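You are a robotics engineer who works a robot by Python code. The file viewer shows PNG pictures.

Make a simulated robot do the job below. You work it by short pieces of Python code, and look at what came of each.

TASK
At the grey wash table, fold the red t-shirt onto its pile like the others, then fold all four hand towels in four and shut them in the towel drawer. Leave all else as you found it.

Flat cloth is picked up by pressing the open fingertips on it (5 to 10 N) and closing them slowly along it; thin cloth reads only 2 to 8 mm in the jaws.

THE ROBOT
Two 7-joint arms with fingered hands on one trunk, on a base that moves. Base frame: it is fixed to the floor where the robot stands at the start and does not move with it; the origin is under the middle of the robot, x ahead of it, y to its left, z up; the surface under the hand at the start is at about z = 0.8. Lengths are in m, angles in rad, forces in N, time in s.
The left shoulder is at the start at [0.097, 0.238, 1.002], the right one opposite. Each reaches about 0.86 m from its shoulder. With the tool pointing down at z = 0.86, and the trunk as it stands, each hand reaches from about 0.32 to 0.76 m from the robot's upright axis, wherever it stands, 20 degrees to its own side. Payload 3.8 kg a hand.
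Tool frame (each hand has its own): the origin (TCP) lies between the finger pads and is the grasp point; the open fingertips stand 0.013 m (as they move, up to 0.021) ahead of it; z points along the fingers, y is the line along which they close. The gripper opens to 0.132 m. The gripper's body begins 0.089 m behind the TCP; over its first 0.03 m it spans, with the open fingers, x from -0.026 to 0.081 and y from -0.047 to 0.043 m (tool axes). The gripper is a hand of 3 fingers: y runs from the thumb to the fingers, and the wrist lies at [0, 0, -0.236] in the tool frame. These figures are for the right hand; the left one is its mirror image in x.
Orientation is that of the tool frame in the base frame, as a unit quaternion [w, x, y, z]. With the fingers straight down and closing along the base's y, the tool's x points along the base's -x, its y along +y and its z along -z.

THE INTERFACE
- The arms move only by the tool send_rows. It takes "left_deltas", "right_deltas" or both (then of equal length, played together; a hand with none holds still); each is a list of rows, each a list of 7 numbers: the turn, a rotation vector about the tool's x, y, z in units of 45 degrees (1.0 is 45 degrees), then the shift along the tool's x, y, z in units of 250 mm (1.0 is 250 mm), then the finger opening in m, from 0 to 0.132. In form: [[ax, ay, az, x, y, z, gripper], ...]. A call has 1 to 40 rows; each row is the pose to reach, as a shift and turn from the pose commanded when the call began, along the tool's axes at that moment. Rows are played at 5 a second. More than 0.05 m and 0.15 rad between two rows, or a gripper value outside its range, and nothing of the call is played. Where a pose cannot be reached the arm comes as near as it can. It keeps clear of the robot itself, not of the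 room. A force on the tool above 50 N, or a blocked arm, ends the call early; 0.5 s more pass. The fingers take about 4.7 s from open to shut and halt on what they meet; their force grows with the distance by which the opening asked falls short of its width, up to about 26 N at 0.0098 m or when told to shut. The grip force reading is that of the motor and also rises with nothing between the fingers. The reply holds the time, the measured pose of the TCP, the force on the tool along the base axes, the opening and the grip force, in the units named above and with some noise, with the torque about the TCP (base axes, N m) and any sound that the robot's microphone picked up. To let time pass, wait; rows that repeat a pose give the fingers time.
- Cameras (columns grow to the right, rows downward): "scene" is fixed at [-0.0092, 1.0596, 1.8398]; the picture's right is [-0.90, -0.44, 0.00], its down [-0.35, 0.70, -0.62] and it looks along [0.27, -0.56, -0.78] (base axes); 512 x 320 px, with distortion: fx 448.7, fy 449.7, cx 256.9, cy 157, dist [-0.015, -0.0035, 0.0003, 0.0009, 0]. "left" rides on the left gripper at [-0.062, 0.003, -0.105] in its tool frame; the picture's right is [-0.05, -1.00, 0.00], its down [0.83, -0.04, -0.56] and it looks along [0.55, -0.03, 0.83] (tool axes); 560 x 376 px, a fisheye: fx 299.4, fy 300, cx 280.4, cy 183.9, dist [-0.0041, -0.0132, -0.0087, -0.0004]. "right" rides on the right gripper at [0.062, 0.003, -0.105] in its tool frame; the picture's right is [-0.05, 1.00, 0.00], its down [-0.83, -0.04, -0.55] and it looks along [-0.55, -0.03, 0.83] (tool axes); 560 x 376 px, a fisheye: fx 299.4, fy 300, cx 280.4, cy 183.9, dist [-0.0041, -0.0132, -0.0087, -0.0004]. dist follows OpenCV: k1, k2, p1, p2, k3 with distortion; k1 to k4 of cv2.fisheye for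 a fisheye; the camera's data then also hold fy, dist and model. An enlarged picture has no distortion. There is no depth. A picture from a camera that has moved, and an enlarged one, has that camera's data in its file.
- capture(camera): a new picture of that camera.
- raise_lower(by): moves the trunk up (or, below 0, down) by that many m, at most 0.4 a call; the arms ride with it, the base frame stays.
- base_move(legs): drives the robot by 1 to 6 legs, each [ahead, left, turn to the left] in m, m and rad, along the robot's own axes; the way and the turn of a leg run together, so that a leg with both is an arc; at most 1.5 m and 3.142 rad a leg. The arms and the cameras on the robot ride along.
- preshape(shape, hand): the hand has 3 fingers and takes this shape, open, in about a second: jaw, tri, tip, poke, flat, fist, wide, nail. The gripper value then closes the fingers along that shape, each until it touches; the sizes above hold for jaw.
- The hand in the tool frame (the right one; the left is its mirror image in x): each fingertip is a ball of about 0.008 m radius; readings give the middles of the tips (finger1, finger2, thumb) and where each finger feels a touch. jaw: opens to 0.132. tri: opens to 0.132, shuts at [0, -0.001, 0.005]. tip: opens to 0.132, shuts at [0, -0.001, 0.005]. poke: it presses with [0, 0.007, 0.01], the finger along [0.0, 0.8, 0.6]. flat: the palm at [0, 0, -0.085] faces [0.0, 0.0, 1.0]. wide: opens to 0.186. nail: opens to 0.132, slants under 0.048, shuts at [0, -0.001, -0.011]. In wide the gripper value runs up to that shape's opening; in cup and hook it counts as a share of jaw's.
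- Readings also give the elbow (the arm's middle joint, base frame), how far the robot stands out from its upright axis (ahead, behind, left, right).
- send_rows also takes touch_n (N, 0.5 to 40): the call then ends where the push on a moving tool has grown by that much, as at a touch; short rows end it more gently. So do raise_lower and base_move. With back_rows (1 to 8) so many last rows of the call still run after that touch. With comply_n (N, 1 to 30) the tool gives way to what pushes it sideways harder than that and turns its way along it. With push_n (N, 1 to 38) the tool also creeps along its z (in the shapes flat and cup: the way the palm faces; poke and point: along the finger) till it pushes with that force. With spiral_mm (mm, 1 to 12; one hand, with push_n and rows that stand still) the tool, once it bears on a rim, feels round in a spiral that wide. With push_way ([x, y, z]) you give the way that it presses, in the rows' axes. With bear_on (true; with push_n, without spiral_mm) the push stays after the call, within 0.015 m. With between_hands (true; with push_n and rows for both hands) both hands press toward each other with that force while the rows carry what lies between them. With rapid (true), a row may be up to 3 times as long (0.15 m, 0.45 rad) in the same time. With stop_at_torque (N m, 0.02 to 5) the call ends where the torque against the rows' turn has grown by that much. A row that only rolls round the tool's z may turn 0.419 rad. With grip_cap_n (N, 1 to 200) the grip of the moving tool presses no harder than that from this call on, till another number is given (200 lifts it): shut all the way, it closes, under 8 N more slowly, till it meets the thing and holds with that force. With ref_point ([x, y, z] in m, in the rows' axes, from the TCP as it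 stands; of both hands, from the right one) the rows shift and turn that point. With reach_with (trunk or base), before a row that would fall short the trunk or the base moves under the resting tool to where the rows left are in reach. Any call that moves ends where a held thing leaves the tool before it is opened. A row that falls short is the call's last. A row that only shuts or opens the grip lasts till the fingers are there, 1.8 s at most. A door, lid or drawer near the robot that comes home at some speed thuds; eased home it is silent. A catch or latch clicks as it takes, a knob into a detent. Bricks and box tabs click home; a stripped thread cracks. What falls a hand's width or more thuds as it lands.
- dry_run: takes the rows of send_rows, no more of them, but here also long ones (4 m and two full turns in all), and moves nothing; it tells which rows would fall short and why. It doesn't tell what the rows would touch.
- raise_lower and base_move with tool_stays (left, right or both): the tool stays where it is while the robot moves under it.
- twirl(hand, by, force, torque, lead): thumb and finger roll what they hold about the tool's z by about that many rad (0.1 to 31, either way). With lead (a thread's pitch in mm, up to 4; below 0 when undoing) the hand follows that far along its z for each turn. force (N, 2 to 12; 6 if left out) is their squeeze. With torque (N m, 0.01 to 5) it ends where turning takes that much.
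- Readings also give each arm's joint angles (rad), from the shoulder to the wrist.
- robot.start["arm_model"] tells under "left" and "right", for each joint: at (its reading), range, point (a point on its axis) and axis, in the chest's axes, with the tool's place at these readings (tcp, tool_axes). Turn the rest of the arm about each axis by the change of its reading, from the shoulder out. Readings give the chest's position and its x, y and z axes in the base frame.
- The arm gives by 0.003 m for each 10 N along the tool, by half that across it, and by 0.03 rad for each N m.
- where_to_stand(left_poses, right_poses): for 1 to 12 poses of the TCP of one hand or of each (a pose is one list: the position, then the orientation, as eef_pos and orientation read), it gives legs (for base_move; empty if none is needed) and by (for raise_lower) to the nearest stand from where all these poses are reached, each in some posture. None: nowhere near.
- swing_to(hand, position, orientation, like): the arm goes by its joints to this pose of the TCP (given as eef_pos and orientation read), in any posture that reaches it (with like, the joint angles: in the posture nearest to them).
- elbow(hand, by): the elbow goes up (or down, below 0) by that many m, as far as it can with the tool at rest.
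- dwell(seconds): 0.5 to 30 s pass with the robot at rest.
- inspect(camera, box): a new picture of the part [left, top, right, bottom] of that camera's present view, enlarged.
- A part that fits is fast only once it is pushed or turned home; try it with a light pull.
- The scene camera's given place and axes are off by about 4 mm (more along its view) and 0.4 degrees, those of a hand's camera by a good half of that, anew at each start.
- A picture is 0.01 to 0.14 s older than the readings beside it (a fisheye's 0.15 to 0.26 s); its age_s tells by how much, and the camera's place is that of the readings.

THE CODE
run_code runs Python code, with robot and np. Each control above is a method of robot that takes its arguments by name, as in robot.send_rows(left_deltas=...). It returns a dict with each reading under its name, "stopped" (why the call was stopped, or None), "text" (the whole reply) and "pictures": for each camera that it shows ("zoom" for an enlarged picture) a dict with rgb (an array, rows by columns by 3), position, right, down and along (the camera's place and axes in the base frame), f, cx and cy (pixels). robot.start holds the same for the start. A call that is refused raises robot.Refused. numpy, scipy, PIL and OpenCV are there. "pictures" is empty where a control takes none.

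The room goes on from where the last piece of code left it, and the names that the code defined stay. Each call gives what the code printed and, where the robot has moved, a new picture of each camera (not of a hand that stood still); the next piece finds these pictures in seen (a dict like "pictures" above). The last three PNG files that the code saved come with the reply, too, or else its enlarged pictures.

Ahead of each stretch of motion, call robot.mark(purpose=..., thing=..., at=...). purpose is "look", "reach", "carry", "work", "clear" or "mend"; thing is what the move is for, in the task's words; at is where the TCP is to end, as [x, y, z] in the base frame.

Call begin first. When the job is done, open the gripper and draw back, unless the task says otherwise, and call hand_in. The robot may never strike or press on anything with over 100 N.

Request:
begin()

```text
The code runs in /workdir/runs/start0.
time_s: 0.0
left_eef_pos: [0.3314, 0.4418, 1.0262]
left_orientation: [0.0, 0.001, 1.0, -0.003]
left_contact_force: [0.0, 0.0, 0.0]
left_torque: [0.0, 0.0, 0.0]
left_gripper_width: 0.1319
left_grasp_force: 0.0
left_shape: jaw
left_fingertips: [[-0.0126, 0.0733, 0.0056], [0.0124, 0.0747, 0.0055], [0.0001, -0.0753, 0.0037]]
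left_joint angles: [1.433, 2.374, -0.538, 1.913, -0.866, 1.772, -1.29]
left_elbow: [0.049, 0.5011, 1.184]
right_eef_pos: [0.4842, 0.0036, 0.9797]
right_orientation: [-0.003, 0.001, 1.0, -0.002]
right_contact_force: [0.0, 0.0, 0.0]
right_torque: [0.0, 0.0, 0.0]
right_gripper_width: 0.1319
right_grasp_force: 0.0
right_shape: jaw
right_fingertips: [[0.0115, 0.0737, 0.0049], [-0.0118, 0.0739, 0.0053], [-0.0003, -0.0754, 0.0037]]
right_joint angles: [2.536, 0.771, -1.401, 1.51, 2.026, -1.696, -0.251]
right_elbow: [0.386, -0.2728, 1.167]
trunk travel left (down, up): [-0.308, 0.173]
robot x, y, heading: [-0.002, -0.0004, 0.004]
stands out: [0.53, 0.29, 0.58, 0.33]
chest position: [0.0538, 0.0001, 1.0094]
chest axes: [[0.8479, 0.0, -0.5301], [0.0, 1.0, 0.0], [0.5301, 0.0, 0.8479]]
at 0 s; pictures: scene, right, left
```

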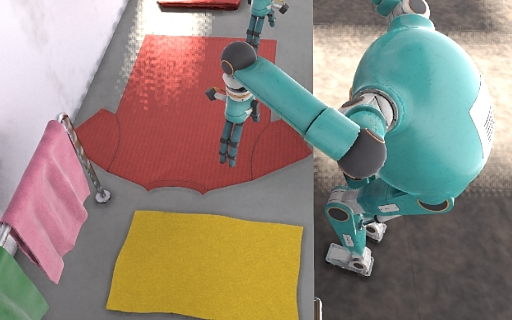

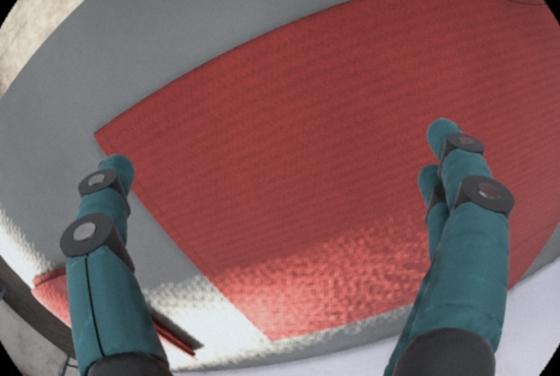

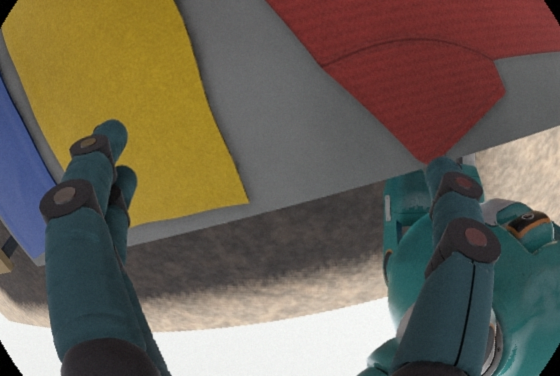

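```python
import numpy as np, cv2
from PIL import Image
print(robot.start.keys())
for k,v in robot.start['pictures'].items():
    print(k,{a:(b if a!='rgb' else b.shape) for a,b in v.items()})
print(robot.start['arm_model'])
print(robot.start['text'])
im=robot.start['pictures']['scene']['rgb']
Image.fromarray(im).resize((1536,960),Image.BICUBIC).save('s.png')
```

```text
dict_keys(['stopped', 'text', 'time_s', 'left_eef_pos', 'left_orientation', 'left_contact_force', 'left_torque', 'left_gripper_width', 'left_grasp_force', 'left_shape', 'left_fingertips', 'left_joint angles', 'left_elbow', 'right_eef_pos', 'right_orientation', 'right_contact_force', 'right_torque', 'right_gripper_width', 'right_grasp_force', 'right_shape', 'right_fingertips', 'right_joint angles', 'right_elbow', 'trunk travel left (down, up)', 'robot x, y, heading', 'stands out', 'chest position', 'chest axes', 'pictures', 'arm_model'])
scene {'position': array([-0.0092,  1.0596,  1.8398]), 'right': array([-0.897, -0.442,  0.   ]), 'down': array([-0.346 ,  0.7024, -0.622 ]), 'along': array([ 0.2749, -0.558 , -0.783 ]), 'f': 448.7, 'cx': 256.9, 'cy': 157.0, 'fy': 449.7, 'dist': array([-0.015 , -0.0035,  0.0003,  0.0009,  0.    ]), 'model': 'radial', 'age_s': 0.038, 'rgb': (320, 512, 3)}
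right {'position': array([0.4232, 0.0076, 1.0858]), 'right': array([ 0.0548,  0.9986, -0.0035]), 'down': array([ 0.8332, -0.0438,  0.5513]), 'along': array([ 0.5502, -0.0331, -0.8343]), 'f': 299.4, 'cx': 280.4, 'cy': 183.9, 'fy': 300.0, 'dist': array([-0.0041, -0.0132, -0.0087, -0.0004]), 'model': 'fisheye', 'age_s': 0.166, 'rgb': (376, 560, 3)}
left {'position': array([0.3949, 0.445 , 1.1307]), 'right': array([ 0.0484, -0.9989,  0.0063]), 'down': array([-0.8314, -0.0368,  0.5546]), 'along': array([-0.5536, -0.0321, -0.8321]), 'f': 299.4, 'cx': 280.4, 'cy': 183.9, 'fy': 300.0, 'dist': array([-0.0041, -0.0132, -0.0087, -0.0004]), 'model': 'fisheye', 'age_s': 0.198, 'rgb': (376, 560, 3)}
{'left': {'at': [1.43204, 2.37312, -0.53843, 1.91358, -0.86481, 1.77133, -1.2905], 'range': [[-1.15192, 2.96706], [-0.40143, 2.56563], [-2.56563, 2.56563], [0.03491, 2.51327], [-2.86234, 2.86234], [-2.00713, 2.00713], [-3.00197, 3.00197]], 'point': [[0.02, 0.1739, 0.0], [0.0402, 0.2377, 0.0168], [-0.0059, 0.3168, 0.048], [-0.0969, 0.5014, 0.1452], [-0.0387, 0.4983, 0.2262], [0.1012, 0.4433, 0.3617], [0.1303, 0.4429, 0.315]], 'axis': [[0.0, -0.9553, -0.2955], [0.1383, -0.2927, 0.9462], [0.4769, -0.8176, -0.3226], [0.6743, 0.5758, -0.4624], [-0.6913, 0.272, -0.6695], [0.2399, 0.9603, 0.1425], [-0.5302, 0.0066, 0.8478]], 'slides': [False, False, False, False, False, False, False], 'tcp': [0.2265, 0.4417, 0.1613], 'tool_axes': [[-0.8478, 0.0024, -0.5302], [0.0056, 1.0, -0.0043], [0.5302, -0.0066, -0.8478]]}, 'right': {'at': [2.53649, 0.77161, -1.40132, 1.50954, 2.02615, -1.69716, -0.2508], 'range': [[-1.15192, 2.96706], [-0.40143, 2.56563], [-2.56563, 2.56563], [0.03491, 2.51327], [-2.86234, 2.86234], [-2.00713, 2.00713], [-3.00197, 3.00197]], 'point': [[0.02, -0.1739, 0.0], [0.0316, -0.2319,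 0.0355], [0.0806, -0.253, 0.1162], [0.1984, -0.2732, 0.3099], [0.2271, -0.1899, 0.3566], [0.2568, 0.0046, 0.4041], [0.2857, 0.0044, 0.3573]], 'axis': [[0.0, -0.9553, 0.2955], [0.8225, -0.1681, -0.5434], [0.5067, -0.2175, 0.8342], [-0.8543, 0.0035, 0.5198], [0.1467, 0.9609, 0.2347], [0.8236, -0.2501, 0.5091], [0.5251, -0.0035, -0.8511]], 'slides': [False, False, False, False, False, False, False], 'tcp': [0.3809, 0.0038, 0.2029], 'tool_axes': [[-0.8511, 0.0019, -0.5251], [0.0035, 1.0, -0.002], [0.5251, -0.0035, -0.8511]]}}
time_s: 0.0
left_eef_pos: [0.3314, 0.4418, 1.0262]
left_orientation: [0.0, 0.001, 1.0, -0.003]
left_contact_force: [0.0, 0.0, 0.0]
left_torque: [0.0, 0.0, 0.0]
left_gripper_width: 0.1319
left_grasp_force: 0.0
left_shape: jaw
left_fingertips: [[-0.0126, 0.0733, 0.0056], [0.0124, 0.0747, 0.0055], [0.0001, -0.0753, 0.0037]]
left_joint angles: [1.433, 2.374, -0.538, 1.913, -0.866, 1.772, -1.29]
left_elbow: [0.049, 0.5011, 1.184]
right_eef_pos: [0.4842, 0.0036, 0.9797]
right_orientation: [-0.003, 0.001, 1.0, -0.002]
right_contact_force: [0.0, 0.0, 0.0]
right_torque: [0.0, 0.0, 0.0]
right_gripper_width: 0.1319
right_grasp_force: 0.0
right_shape: jaw
right_fingertips: [[0.0115, 0.0737, 0.0049], [-0.0118, 0.0739, 0.0053], [-0.0003, -0.0754, 0.0037]]
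right_joint angles: [2.536, 0.771, -1.401, 1.51, 2.026, -1.696, -0.251]
right_elbow: [0.386, -0.2728, 1.167]
trunk travel left (down, up): [-0.308, 0.173]
robot x, y, heading: [-0.002, -0.0004, 0.004]
stands out: [0.53, 0.29, 0.58, 0.33]
chest position: [0.0538, 0.0001, 1.0094]
chest axes: [[0.8479, 0.0, -0.5301], [0.0, 1.0, 0.0], [0.5301, 0.0, 0.8479]]
at 0 s; pictures: s.png
```

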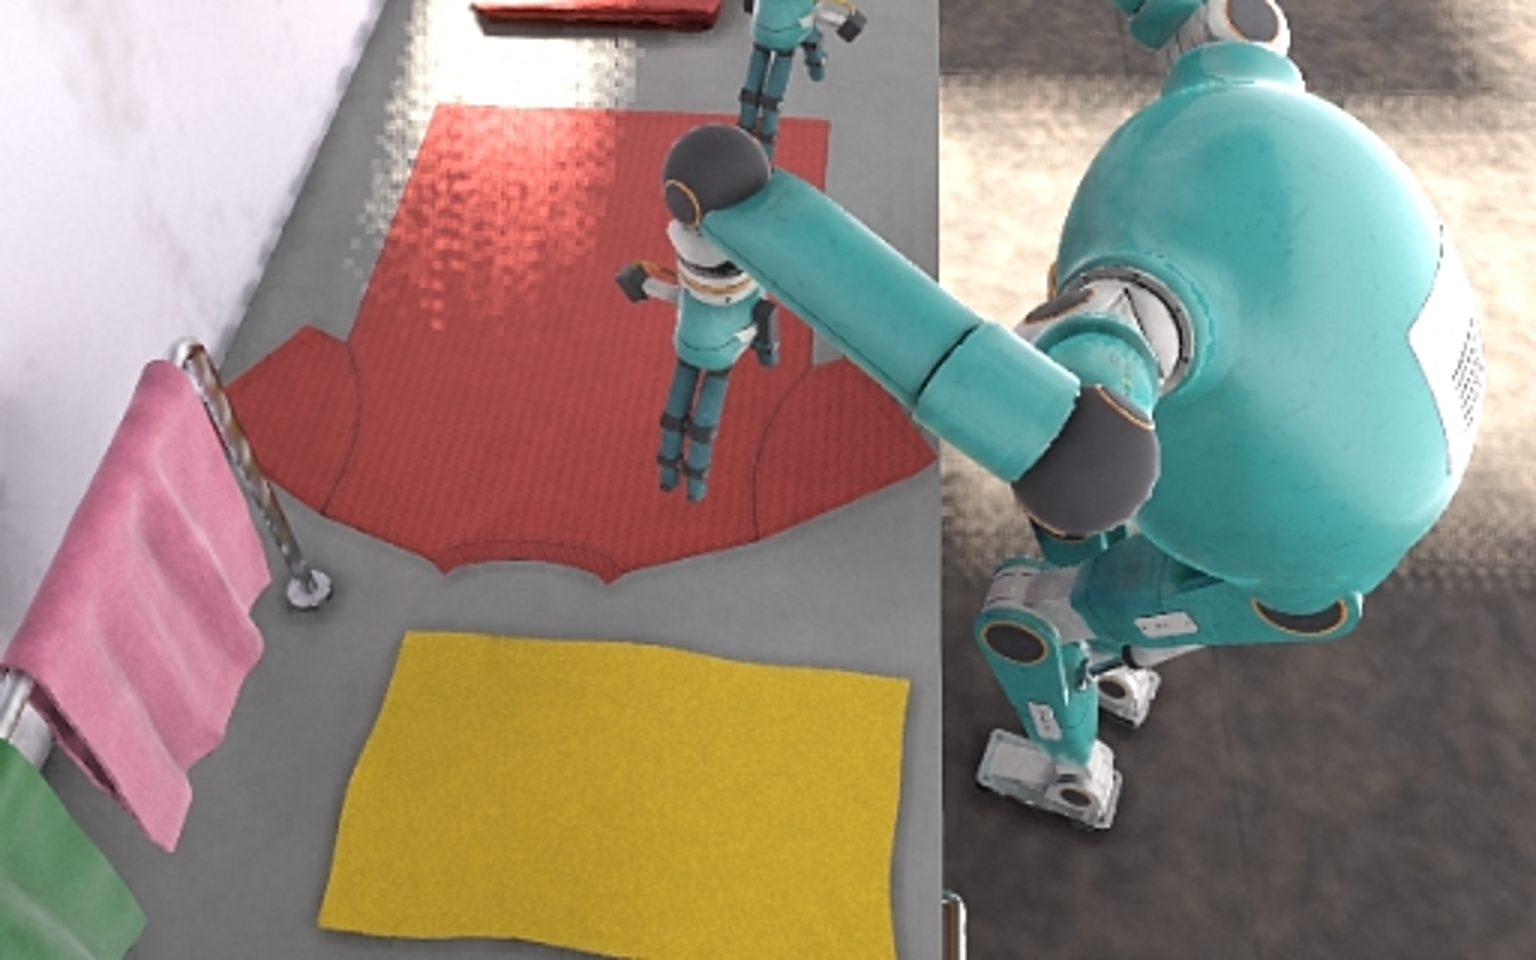

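```python
import numpy as np, cv2, time
from PIL import Image, ImageDraw
from scipy.spatial.transform import Rotation as Rot, Slerp
np.set_printoptions(precision=4,suppress=True,linewidth=160)
def proj(p,P):
    P=np.asarray(P,float); d=P-p['position']
    x=d@p['right'];y=d@p['down'];z=d@p['along']
    m=p.get('model'); fy=p.get('fy',p['f'])
    if m=='fisheye':
        r=np.hypot(x,y);th=np.arctan2(r,z);k=p['dist']
        td=th*(1+k[0]*th**2+k[1]*th**4+k[2]*th**6+k[3]*th**8)
        s=td/np.maximum(r,1e-9); u=x*s;v=y*s
        bad=th>1.2
    else:
        u=x/z;v=y/z; bad=z<=0
        if m=='radial':
            k=p['dist'];r2=u*u+v*v;c=1+k[0]*r2+k[1]*r2**2+k[4]*r2**3
            u,v=u*c+2*k[2]*u*v+k[3]*(r2+2*u*u), v*c+k[2]*(r2+2*v*v)+2*k[3]*u*v
            bad=bad|(r2>2)
    U=np.stack([u*p['f']+p['cx'],v*fy+p['cy']],-1)
    U[bad]=-1000
    return U
def ray(p,uv):
    uv=np.asarray(uv,float).reshape(-1,1,2); m=p.get('model')
    K=np.array([[p['f'],0,p['cx']],[0,p.get('fy',p['f']),p['cy']],[0,0,1]])
    if m=='fisheye': n=cv2.fisheye.undistortPoints(uv,K,np.array(p['dist'],float))
    elif m=='radial': n=cv2.undistortPoints(uv,K,np.array(p['dist'],float))
    else: n=(uv-[p['cx'],p['cy']])/[K[0,0],K[1,1]]
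    n=n.reshape(-1,2)
    d=n[:,:1]*p['right']+n[:,1:]*p['down']+p['along']
    return d/np.linalg.norm(d,axis=1,keepdims=True)
def hit(p,uv,z=0.8):
    d=ray(p,uv); t=(z-p['position'][2])/d[:,2]
    return p['position']+d*t[:,None]
def tri(obs):
    A=np.zeros((3,3));b=np.zeros(3)
    for p,uv in obs:
        d=ray(p,uv)[0];M=np.eye(3)-np.outer(d,d);A+=M;b+=M@p['position']
    X=np.linalg.solve(A,b)
    return X,[np.linalg.norm(np.cross(X-p['position'],ray(p,uv)[0])) for p,uv in obs]
def ortho(p,xr=(0.1,1.1),yr=(-0.7,1.0),z=0.8,res=0.00125,fn=None,grid=0.1):
    # up = +x, left = +y
    xs=np.arange(xr[1],xr[0],-res);ys=np.arange(yr[1],yr[0],-res)
    X,Y=np.meshgrid(xs,ys,indexing='ij')
    U=proj(p,np.stack([X,Y,np.full_like(X,z)],-1).reshape(-1,3)).reshape(X.shape+(2,)).astype(np.float32)
    o=cv2.remap(p['rgb'],U[...,0],U[...,1],cv2.INTER_CUBIC)
    if grid:
        o2=o.copy()
        for x in np.arange(np.ceil(xr[0]/grid)*grid,xr[1],grid):
            r=int(round((xr[1]-x)/res));cv2.line(o2,(0,r),(o.shape[1],r),(255,255,255),1);cv2.putText(o,'%.2f'%x,(2,r-2),0,0.45,(0,255,255),1);cv2.putText(o2,'%.2f'%x,(2,r-2),0,0.45,(0,255,255),1)
        for y in np.arange(np.ceil(yr[0]/grid)*grid,yr[1],grid):
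            c=int(round((yr[1]-y)/res));cv2.line(o2,(c,0),(c,o.shape[0]),(255,255,255),1);cv2.putText(o,'%.2f'%y,(c+2,12),0,0.45,(0,255,255),1);cv2.putText(o2,'%.2f'%y,(c+2,12),0,0.45,(0,255,255),1)
        o=cv2.addWeighted(o,0.7,o2,0.3,0)
    if fn: Image.fromarray(o).save(fn)
    return o
def big(p,fn,s=2.5):
    im=p['rgb'];Image.fromarray(im).resize((int(im.shape[1]*s),int(im.shape[0]*s)),Image.BICUBIC).save(fn)
P0=robot.start['pictures']
ortho(P0['scene'],fn='a.png');ortho(P0['right'],xr=(0.1,1.3),yr=(-0.9,0.7),fn='b.png');ortho(P0['left'],xr=(-0.1,0.8),yr=(0,1.6),fn='c.png')
```

```text
at 0 s; pictures: a.png, b.png, c.png
```

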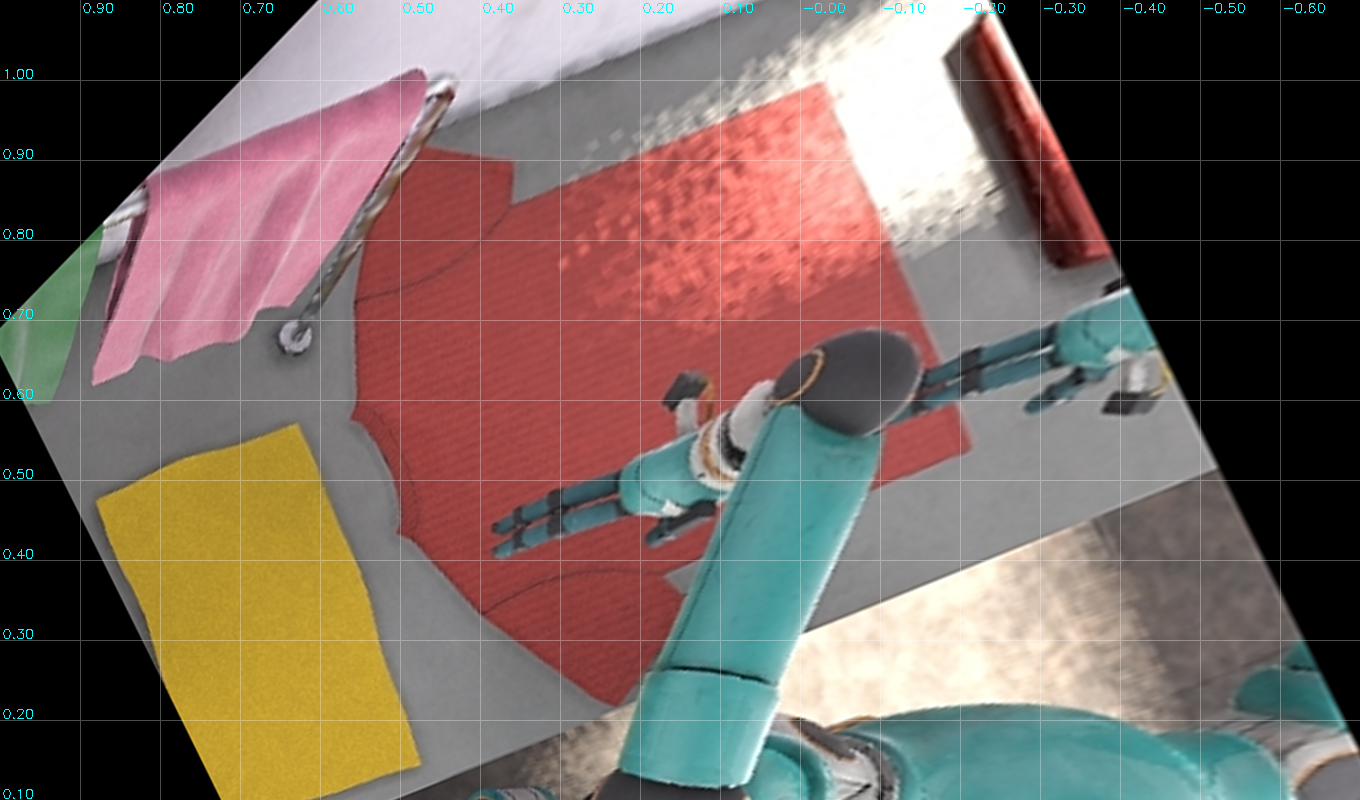

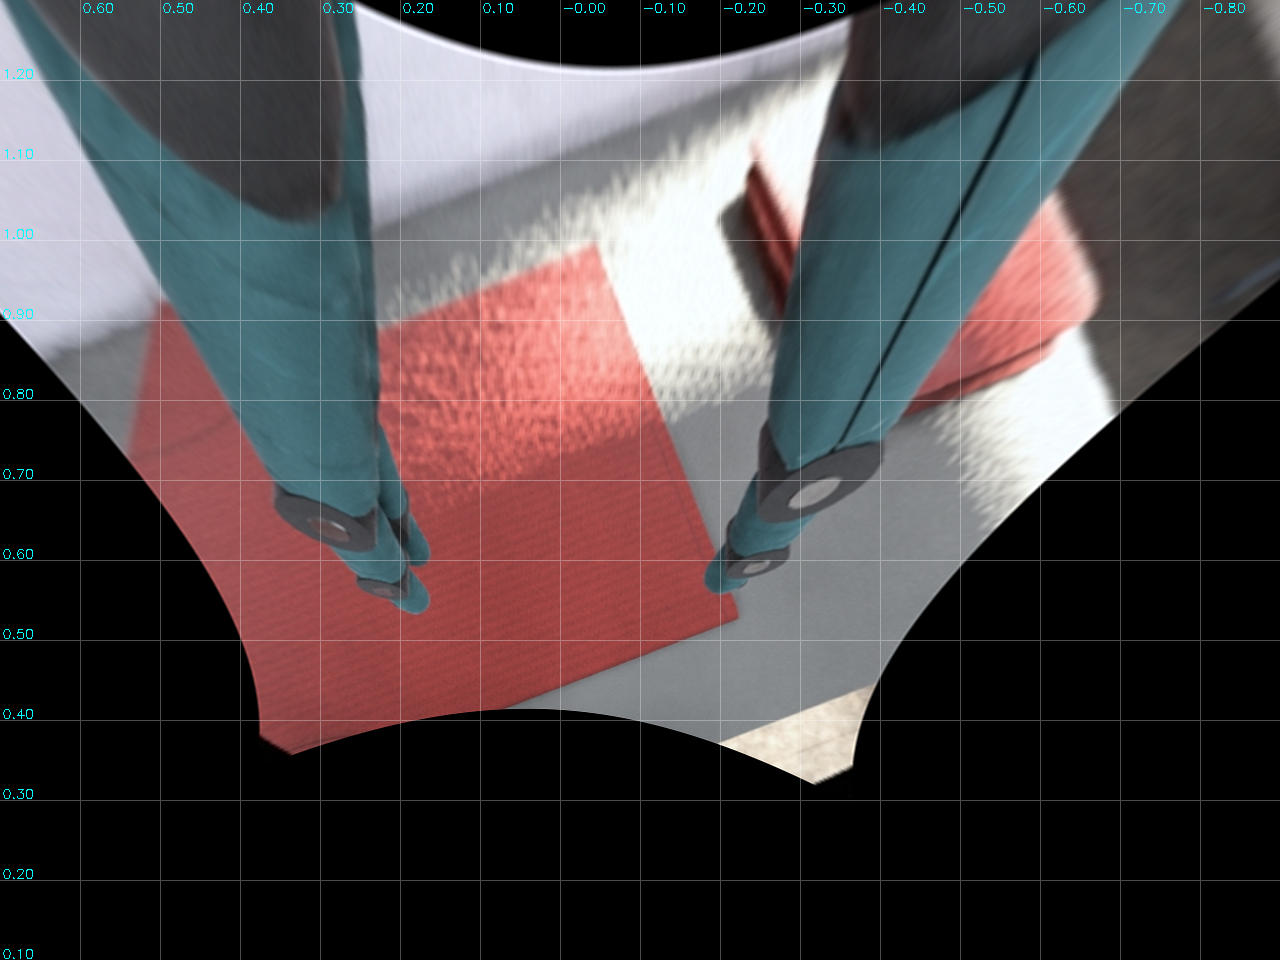

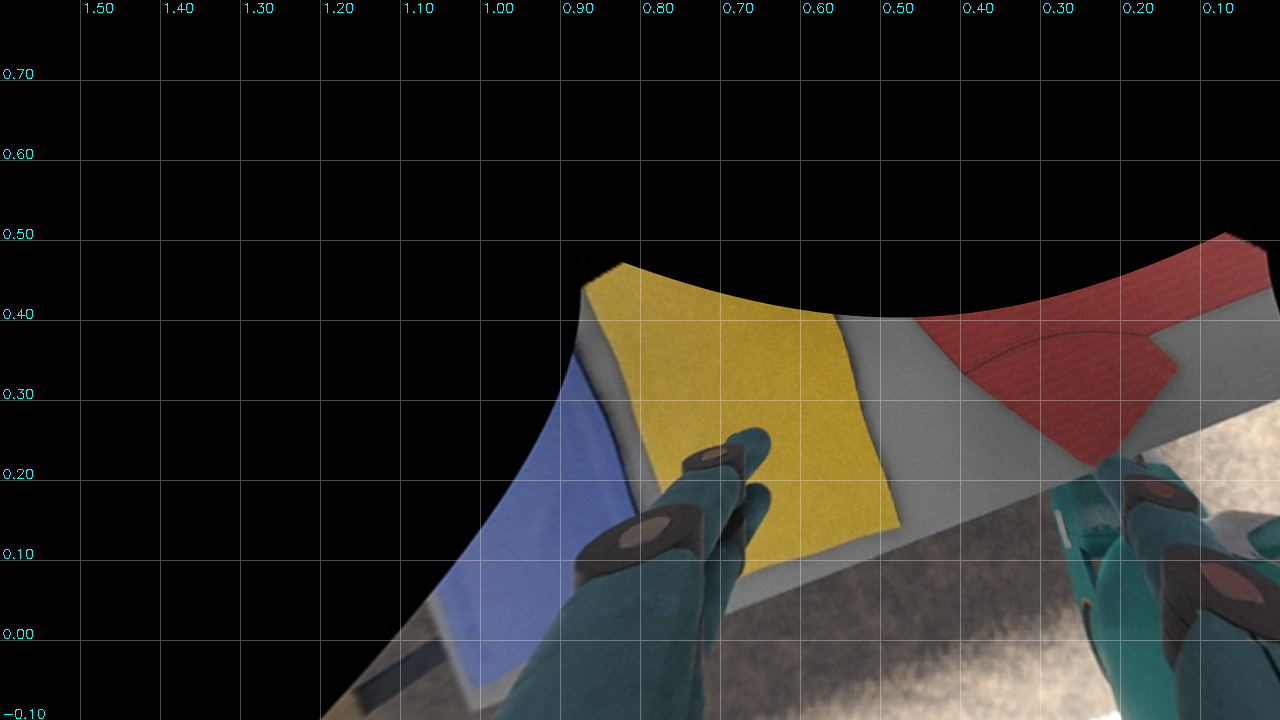

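```python
r1=robot.inspect(camera='scene',box=[130,0,260,60]);z1=r1['pictures']['zoom']
print({a:(b if a!='rgb' else b.shape) for a,b in z1.items()})
r2=robot.inspect(camera='right',box=[0,240,240,376]);z2=r2['pictures']['zoom']
r3=robot.inspect(camera='left',box=[0,160,200,376]);z3=r3['pictures']['zoom']
print(r3['text'])
```

```text
{'position': array([-0.0092,  1.0596,  1.8398]), 'right': array([-0.897, -0.442,  0.   ]), 'down': array([-0.346 ,  0.7024, -0.622 ]), 'along': array([ 0.2749, -0.558 , -0.783 ]), 'f': 1760.2, 'cx': 499.9, 'cy': 647.6, 'age_s': 0.038, 'rgb': (320, 512, 3)}
0.83 times; it has an f, cx and cy of its own
at 0 s; pictures: 002_zoom.png, 003_zoom.png, 004_zoom.png
```

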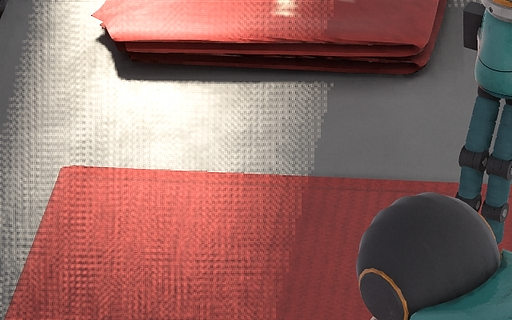

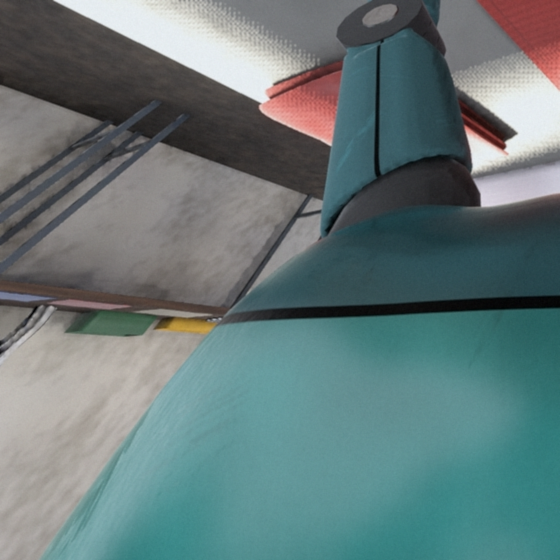

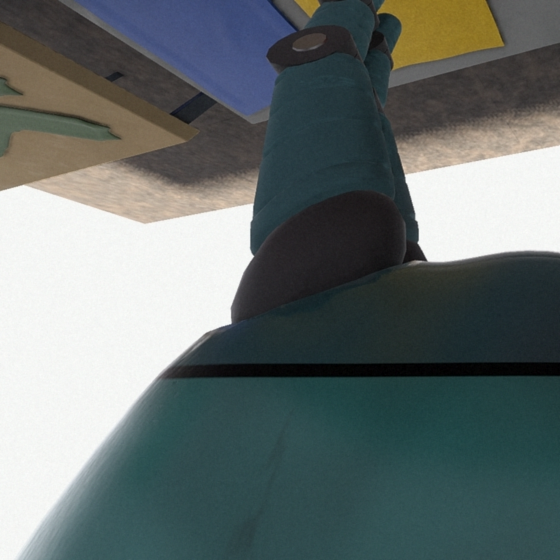

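```python
za=robot.inspect(camera='scene',box=[150,0,250,14])['pictures']['zoom']
zb=robot.inspect(camera='right',box=[20,255,110,345])['pictures']['zoom']
zc=robot.inspect(camera='right',box=[130,290,216,376])['pictures']['zoom']
big(za,'a.png',3);big(zb,'b.png',1.6);big(zc,'c.png',1.6)
```

```text
at 0 s; pictures: a.png, b.png, c.png
```

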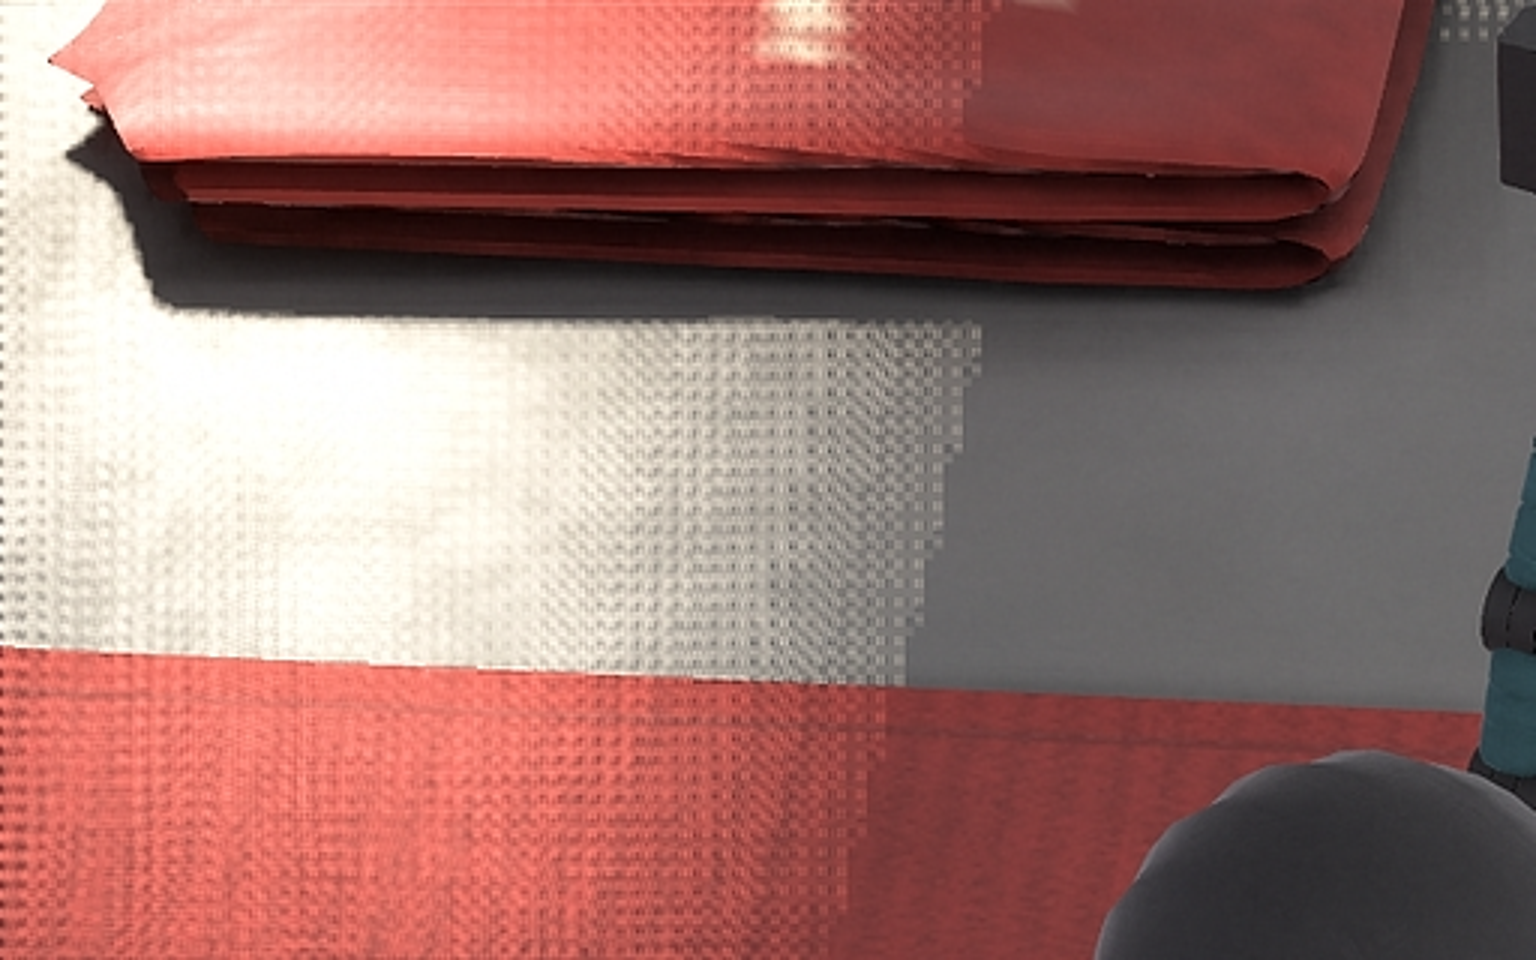

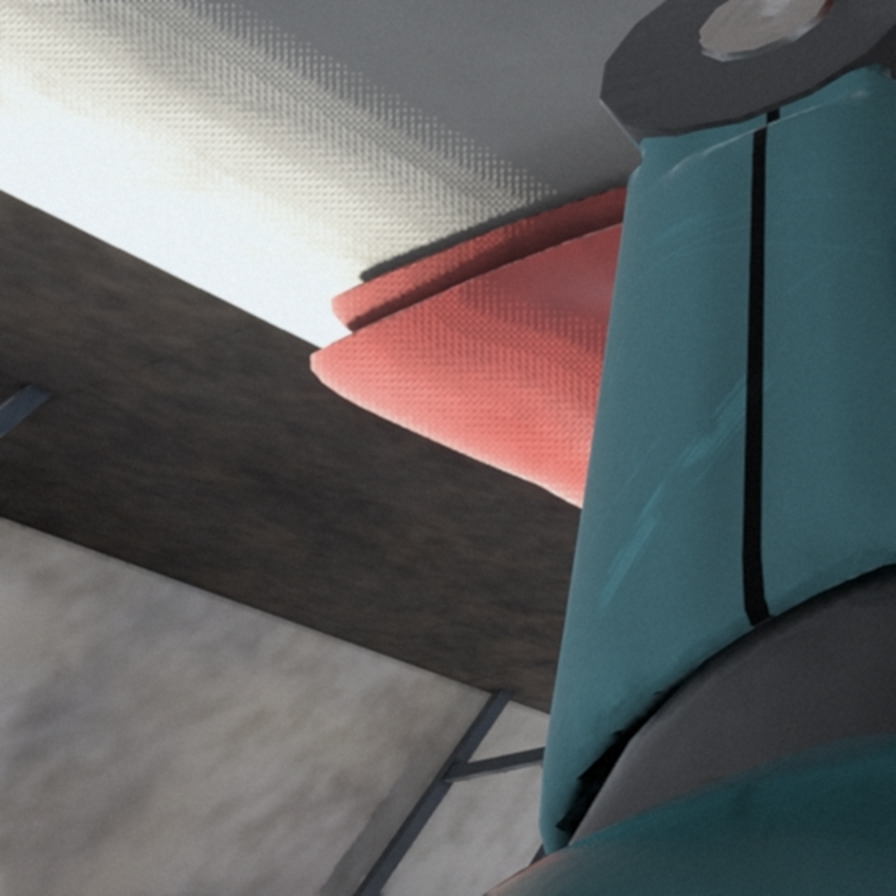

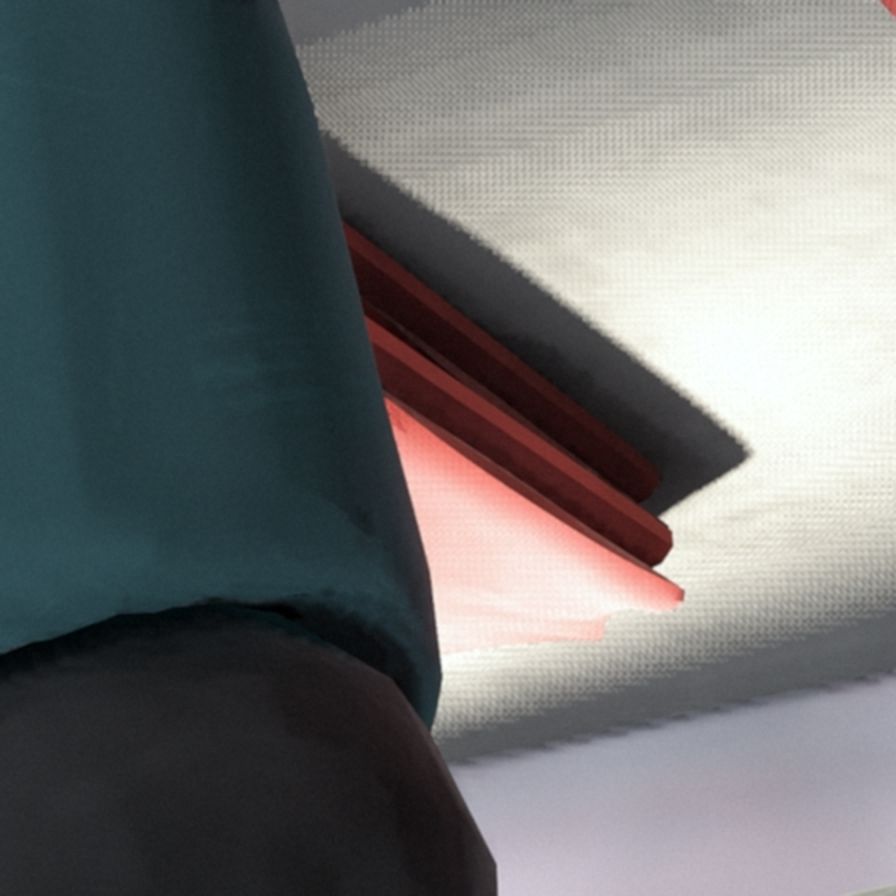

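```python
S=P0['scene']
e=hit(S,[[313.3,10],[313.5,150],[314.3,300]],0.8);print(e)
d=e[0]-e[2];TH=np.arctan2(d[0],-d[1]);print(np.degrees(TH))
def T2B(p):
    p=np.asarray(p,float);c,s=np.cos(TH),np.sin(TH)
    q=p.copy();q[...,0]=c*p[...,0]-s*p[...,1];q[...,1]=s*p[...,0]+c*p[...,1];return q
def B2T(p):
    p=np.asarray(p,float);c,s=np.cos(TH),np.sin(TH)
    q=p.copy();q[...,0]=c*p[...,0]+s*p[...,1];q[...,1]=-s*p[...,0]+c*p[...,1];return q
def hitT(p,uv,z=0.8): return B2T(hit(p,uv,z))
def orthoT(p,xr=(0.2,1.15),yr=(-0.9,0.9),z=0.8,res=0.00125,fn=None,grid=0.1):
    q=dict(p)
    for k in ['position','right','down','along']: q[k]=B2T(p[k])
    return ortho(q,xr,yr,z,res,fn,grid)
print(B2T(e))
orthoT(S,fn='a.png')
orthoT(P0['right'],fn='b.png',yr=(-1.1,0.5))
# pile corners by triangulation
print('top far-left corner',[ (B2T(a),b) for a,b in [tri([(za,[135/3,158/3]),(zc,[683/1.6,598/1.6])])]])
print('collar pt',[ (B2T(a),b) for a,b in [tri([(za,[50/3,62/3]),(zc,[604/1.6,638/1.6])])]])
print('low corner',[ (B2T(a),b) for a,b in [tri([(za,[207/3,240/3]),(zc,[660/1.6,478/1.6])])]])
for z in (0.8,0.82,0.84,0.85,0.86):
    print(z,hitT(za,np.array([[135,158],[1340,200],[1400,10],[1330,275]])/3,z)[:,:2].ravel(),hitT(zb,np.array([[312,360],[333,305],[580,505]])/1.6,z)[:,:2].ravel())
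```

```text
[[ 0.4851 -0.4548  0.8   ]
 [ 0.2155  0.2196  0.8   ]
 [ 0.0437  0.6453  0.8   ]]
21.86206519935024
[[ 0.2808 -0.6027  0.8   ]
 [ 0.2818  0.1236  0.8   ]
 [ 0.2808  0.5826  0.8   ]]
top far-left corner [(array([ 0.9015, -0.5872,  0.8224]), [np.float64(0.006560601767933641), np.float64(0.006560601767933991)])]
collar pt [(array([ 0.94  , -0.6494,  0.8097]), [np.float64(0.006382464082745073), np.float64(0.006382464082744855)])]
low corner [(array([ 0.8901, -0.5984,  0.7913]), [np.float64(0.006485413413153118), np.float64(0.006485413413152831)])]
0.8 [ 0.9105 -0.6096  0.5884 -0.6146  0.5814 -0.706   0.5874 -0.5803] [ 0.5949 -0.9492  0.5692 -0.8905  0.7567 -0.9659]
0.82 [ 0.9004 -0.5789  0.5845 -0.5838  0.5777 -0.6734  0.5836 -0.5502] [ 0.5809 -0.8933  0.557  -0.8387  0.7314 -0.9088]
0.84 [ 0.8903 -0.5482  0.5806 -0.553   0.5739 -0.6409  0.5797 -0.52  ] [ 0.567  -0.8374  0.5449 -0.787   0.7061 -0.8518]
0.85 [ 0.8853 -0.5328  0.5786 -0.5376  0.572  -0.6246  0.5778 -0.5049] [ 0.56   -0.8095  0.5388 -0.7611  0.6935 -0.8233]
0.86 [ 0.8802 -0.5175  0.5767 -0.5222  0.5701 -0.6083  0.5758 -0.4899] [ 0.553  -0.7815  0.5327 -0.7352  0.6809 -0.7947]
at 0 s; pictures: a.png, b.png
```

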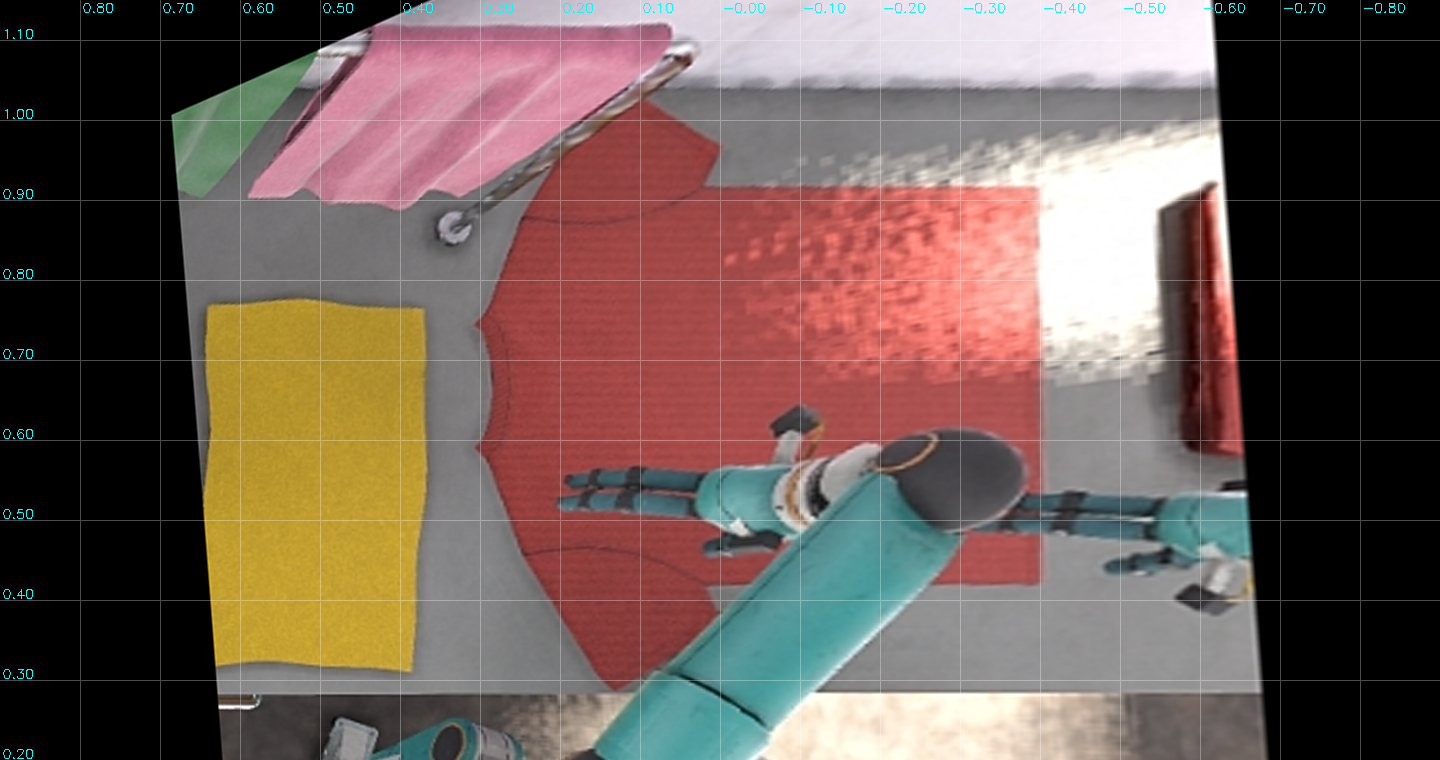

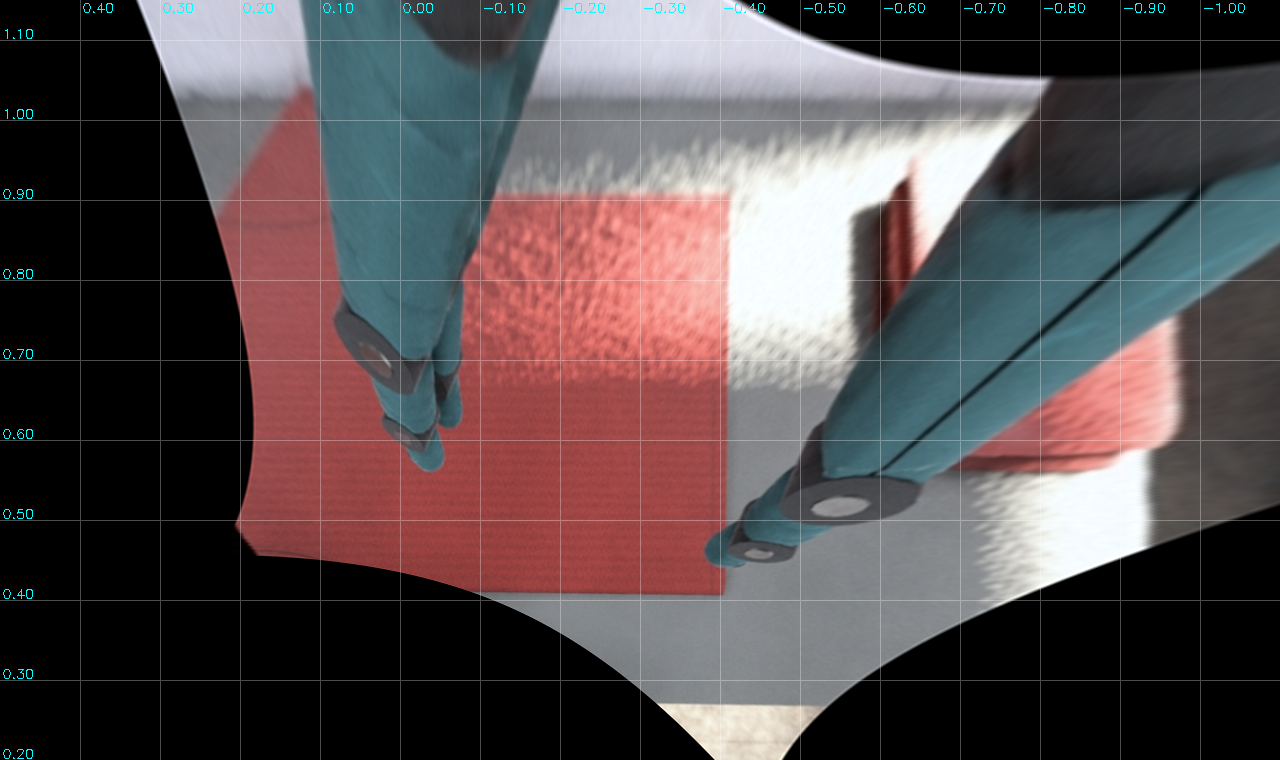

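```python
AM=robot.start['arm_model']
for h in AM:
    m=AM[h];pt=np.array(m['point']);print(h,np.linalg.norm(np.diff(pt,axis=0),axis=1),np.linalg.norm(pt[3]-pt[1]),np.linalg.norm(pt[5]-pt[3]),np.linalg.norm(pt[5]-m['tcp']))
def q2R(q): return Rot.from_quat([q[1],q[2],q[3],q[0]])
def R2q(R):
    q=R.as_quat();return [q[3],q[0],q[1],q[2]]
RD=Rot.from_matrix(np.diag([-1,1,-1.]))
def ori(yaw=0,lean=0,ldir=0):
    # table-frame: yaw (deg) of tool y from +v ; lean (deg) of the fingers toward direction ldir (deg from +u)
    a=np.radians(ldir)
    L=Rot.from_rotvec(np.radians(lean)*np.array([np.sin(a),-np.cos(a),0]))
    return Rot.from_rotvec([0,0,TH])*L*Rot.from_rotvec([0,0,np.radians(yaw)])*RD
def pose(pT,R): return list(map(float,T2B(pT)))+list(map(float,R2q(R)))
print(B2T(ori(0,30).apply([0,0,1])))
for lean in (0,20,35,45):
  for uu in (0.80,0.89,0.99):
    r=robot.where_to_stand(left_poses=[pose([uu,0.13,0.81],ori(0,lean))],right_poses=[pose([min(uu,0.89),-0.38,0.81],ori(0,lean))])
    print(lean,uu,r['text'])
L=P0['left']
print(hitT(L,[[427,163],[506,93],[494,61],[248,203]]))
print(hitT(S,np.array([[935,457],[828,121],[438,103],[307,325],[443,574],[611,584],[757,541],[324,514]])/3-1/3))
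print(hitT(P0['right'],[[94,134],[272,341]]))
```

```text
left [0.069  0.0967 0.2276 0.0998 0.2024 0.055 ] 0.32376018902885506 0.2991512493706152 0.23635314679521408
right [0.069  0.0967 0.2276 0.0997 0.2024 0.055 ] 0.32376425065161224 0.2990936976935489 0.23639562178686815
[ 0.5   -0.    -0.866]
0 0.8 legs: [[0.225, 0.075, 0.0], [0.0, 0.0, 0.262]]
by: 0.1
0 0.89 legs: None
by: None
0 0.99 legs: None
by: None
20 0.8 legs: [[0.225, 0.0, 0.0], [0.0, 0.0, 0.262]]
by: 0.1
20 0.89 legs: [[0.225, 0.075, 0.0], [0.0, 0.0, 0.262]]
by: 0.1
20 0.99 legs: [[0.225, 0.075, 0.0], [0.0, 0.0, 0.262]]
by: 0.1
35 0.8 legs: [[0.15, -0.075, 0.0], [0.0, 0.0, 0.262]]
by: 0.0
35 0.89 legs: [[0.225, 0.075, 0.0], [0.0, 0.0, 0.262]]
by: 0.1
35 0.99 legs: [[0.225, 0.075, 0.0], [0.0, 0.0, 0.262]]
by: 0.1
45 0.8 legs: [[0.075, 0.075, 0.0], [0.0, 0.0, 0.262]]
by: 0.0
45 0.89 legs: [[0.225, 0.0, 0.0], [0.0, 0.0, 0.262]]
by: 0.1
45 0.99 legs: [[0.225, 0.075, 0.0], [0.0, 0.0, 0.262]]
by: 0.1
[[ 0.2888  0.1329  0.8   ]
 [ 0.3628 -0.0107  0.8   ]
 [ 0.4129  0.0096  0.8   ]
 [ 0.308   0.3891  0.8   ]]
[[ 0.2883  0.1318  0.8   ]
 [ 0.4215 -0.3976  0.8   ]
 [ 0.9152 -0.3978  0.8   ]
 [ 0.9665 -0.0009  0.8   ]
 [ 0.7452  0.3073  0.8   ]
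 [ 0.5872  0.3063  0.8   ]
 [ 0.4565  0.2473  0.8   ]
 [ 0.8758  0.2475  0.8   ]]
[[ 0.4083 -0.4028  0.8   ]
 [ 0.9083 -0.4098  0.8   ]]
at 0 s; pictures: scene
```

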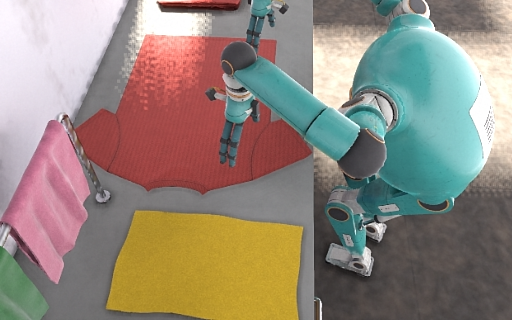

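```python
zd=robot.inspect(camera='left',box=[360,140,560,340])['pictures']['zoom']
ze=robot.inspect(camera='scene',box=[280,100,512,320])['pictures']['zoom']
zf=robot.inspect(camera='scene',box=[290,280,350,320])['pictures']['zoom']
big(zd,'a.png',1.8);big(ze,'b.png',3);big(zf,'c.png',2)
```

```text
at 0 s; pictures: a.png, b.png, c.png
```

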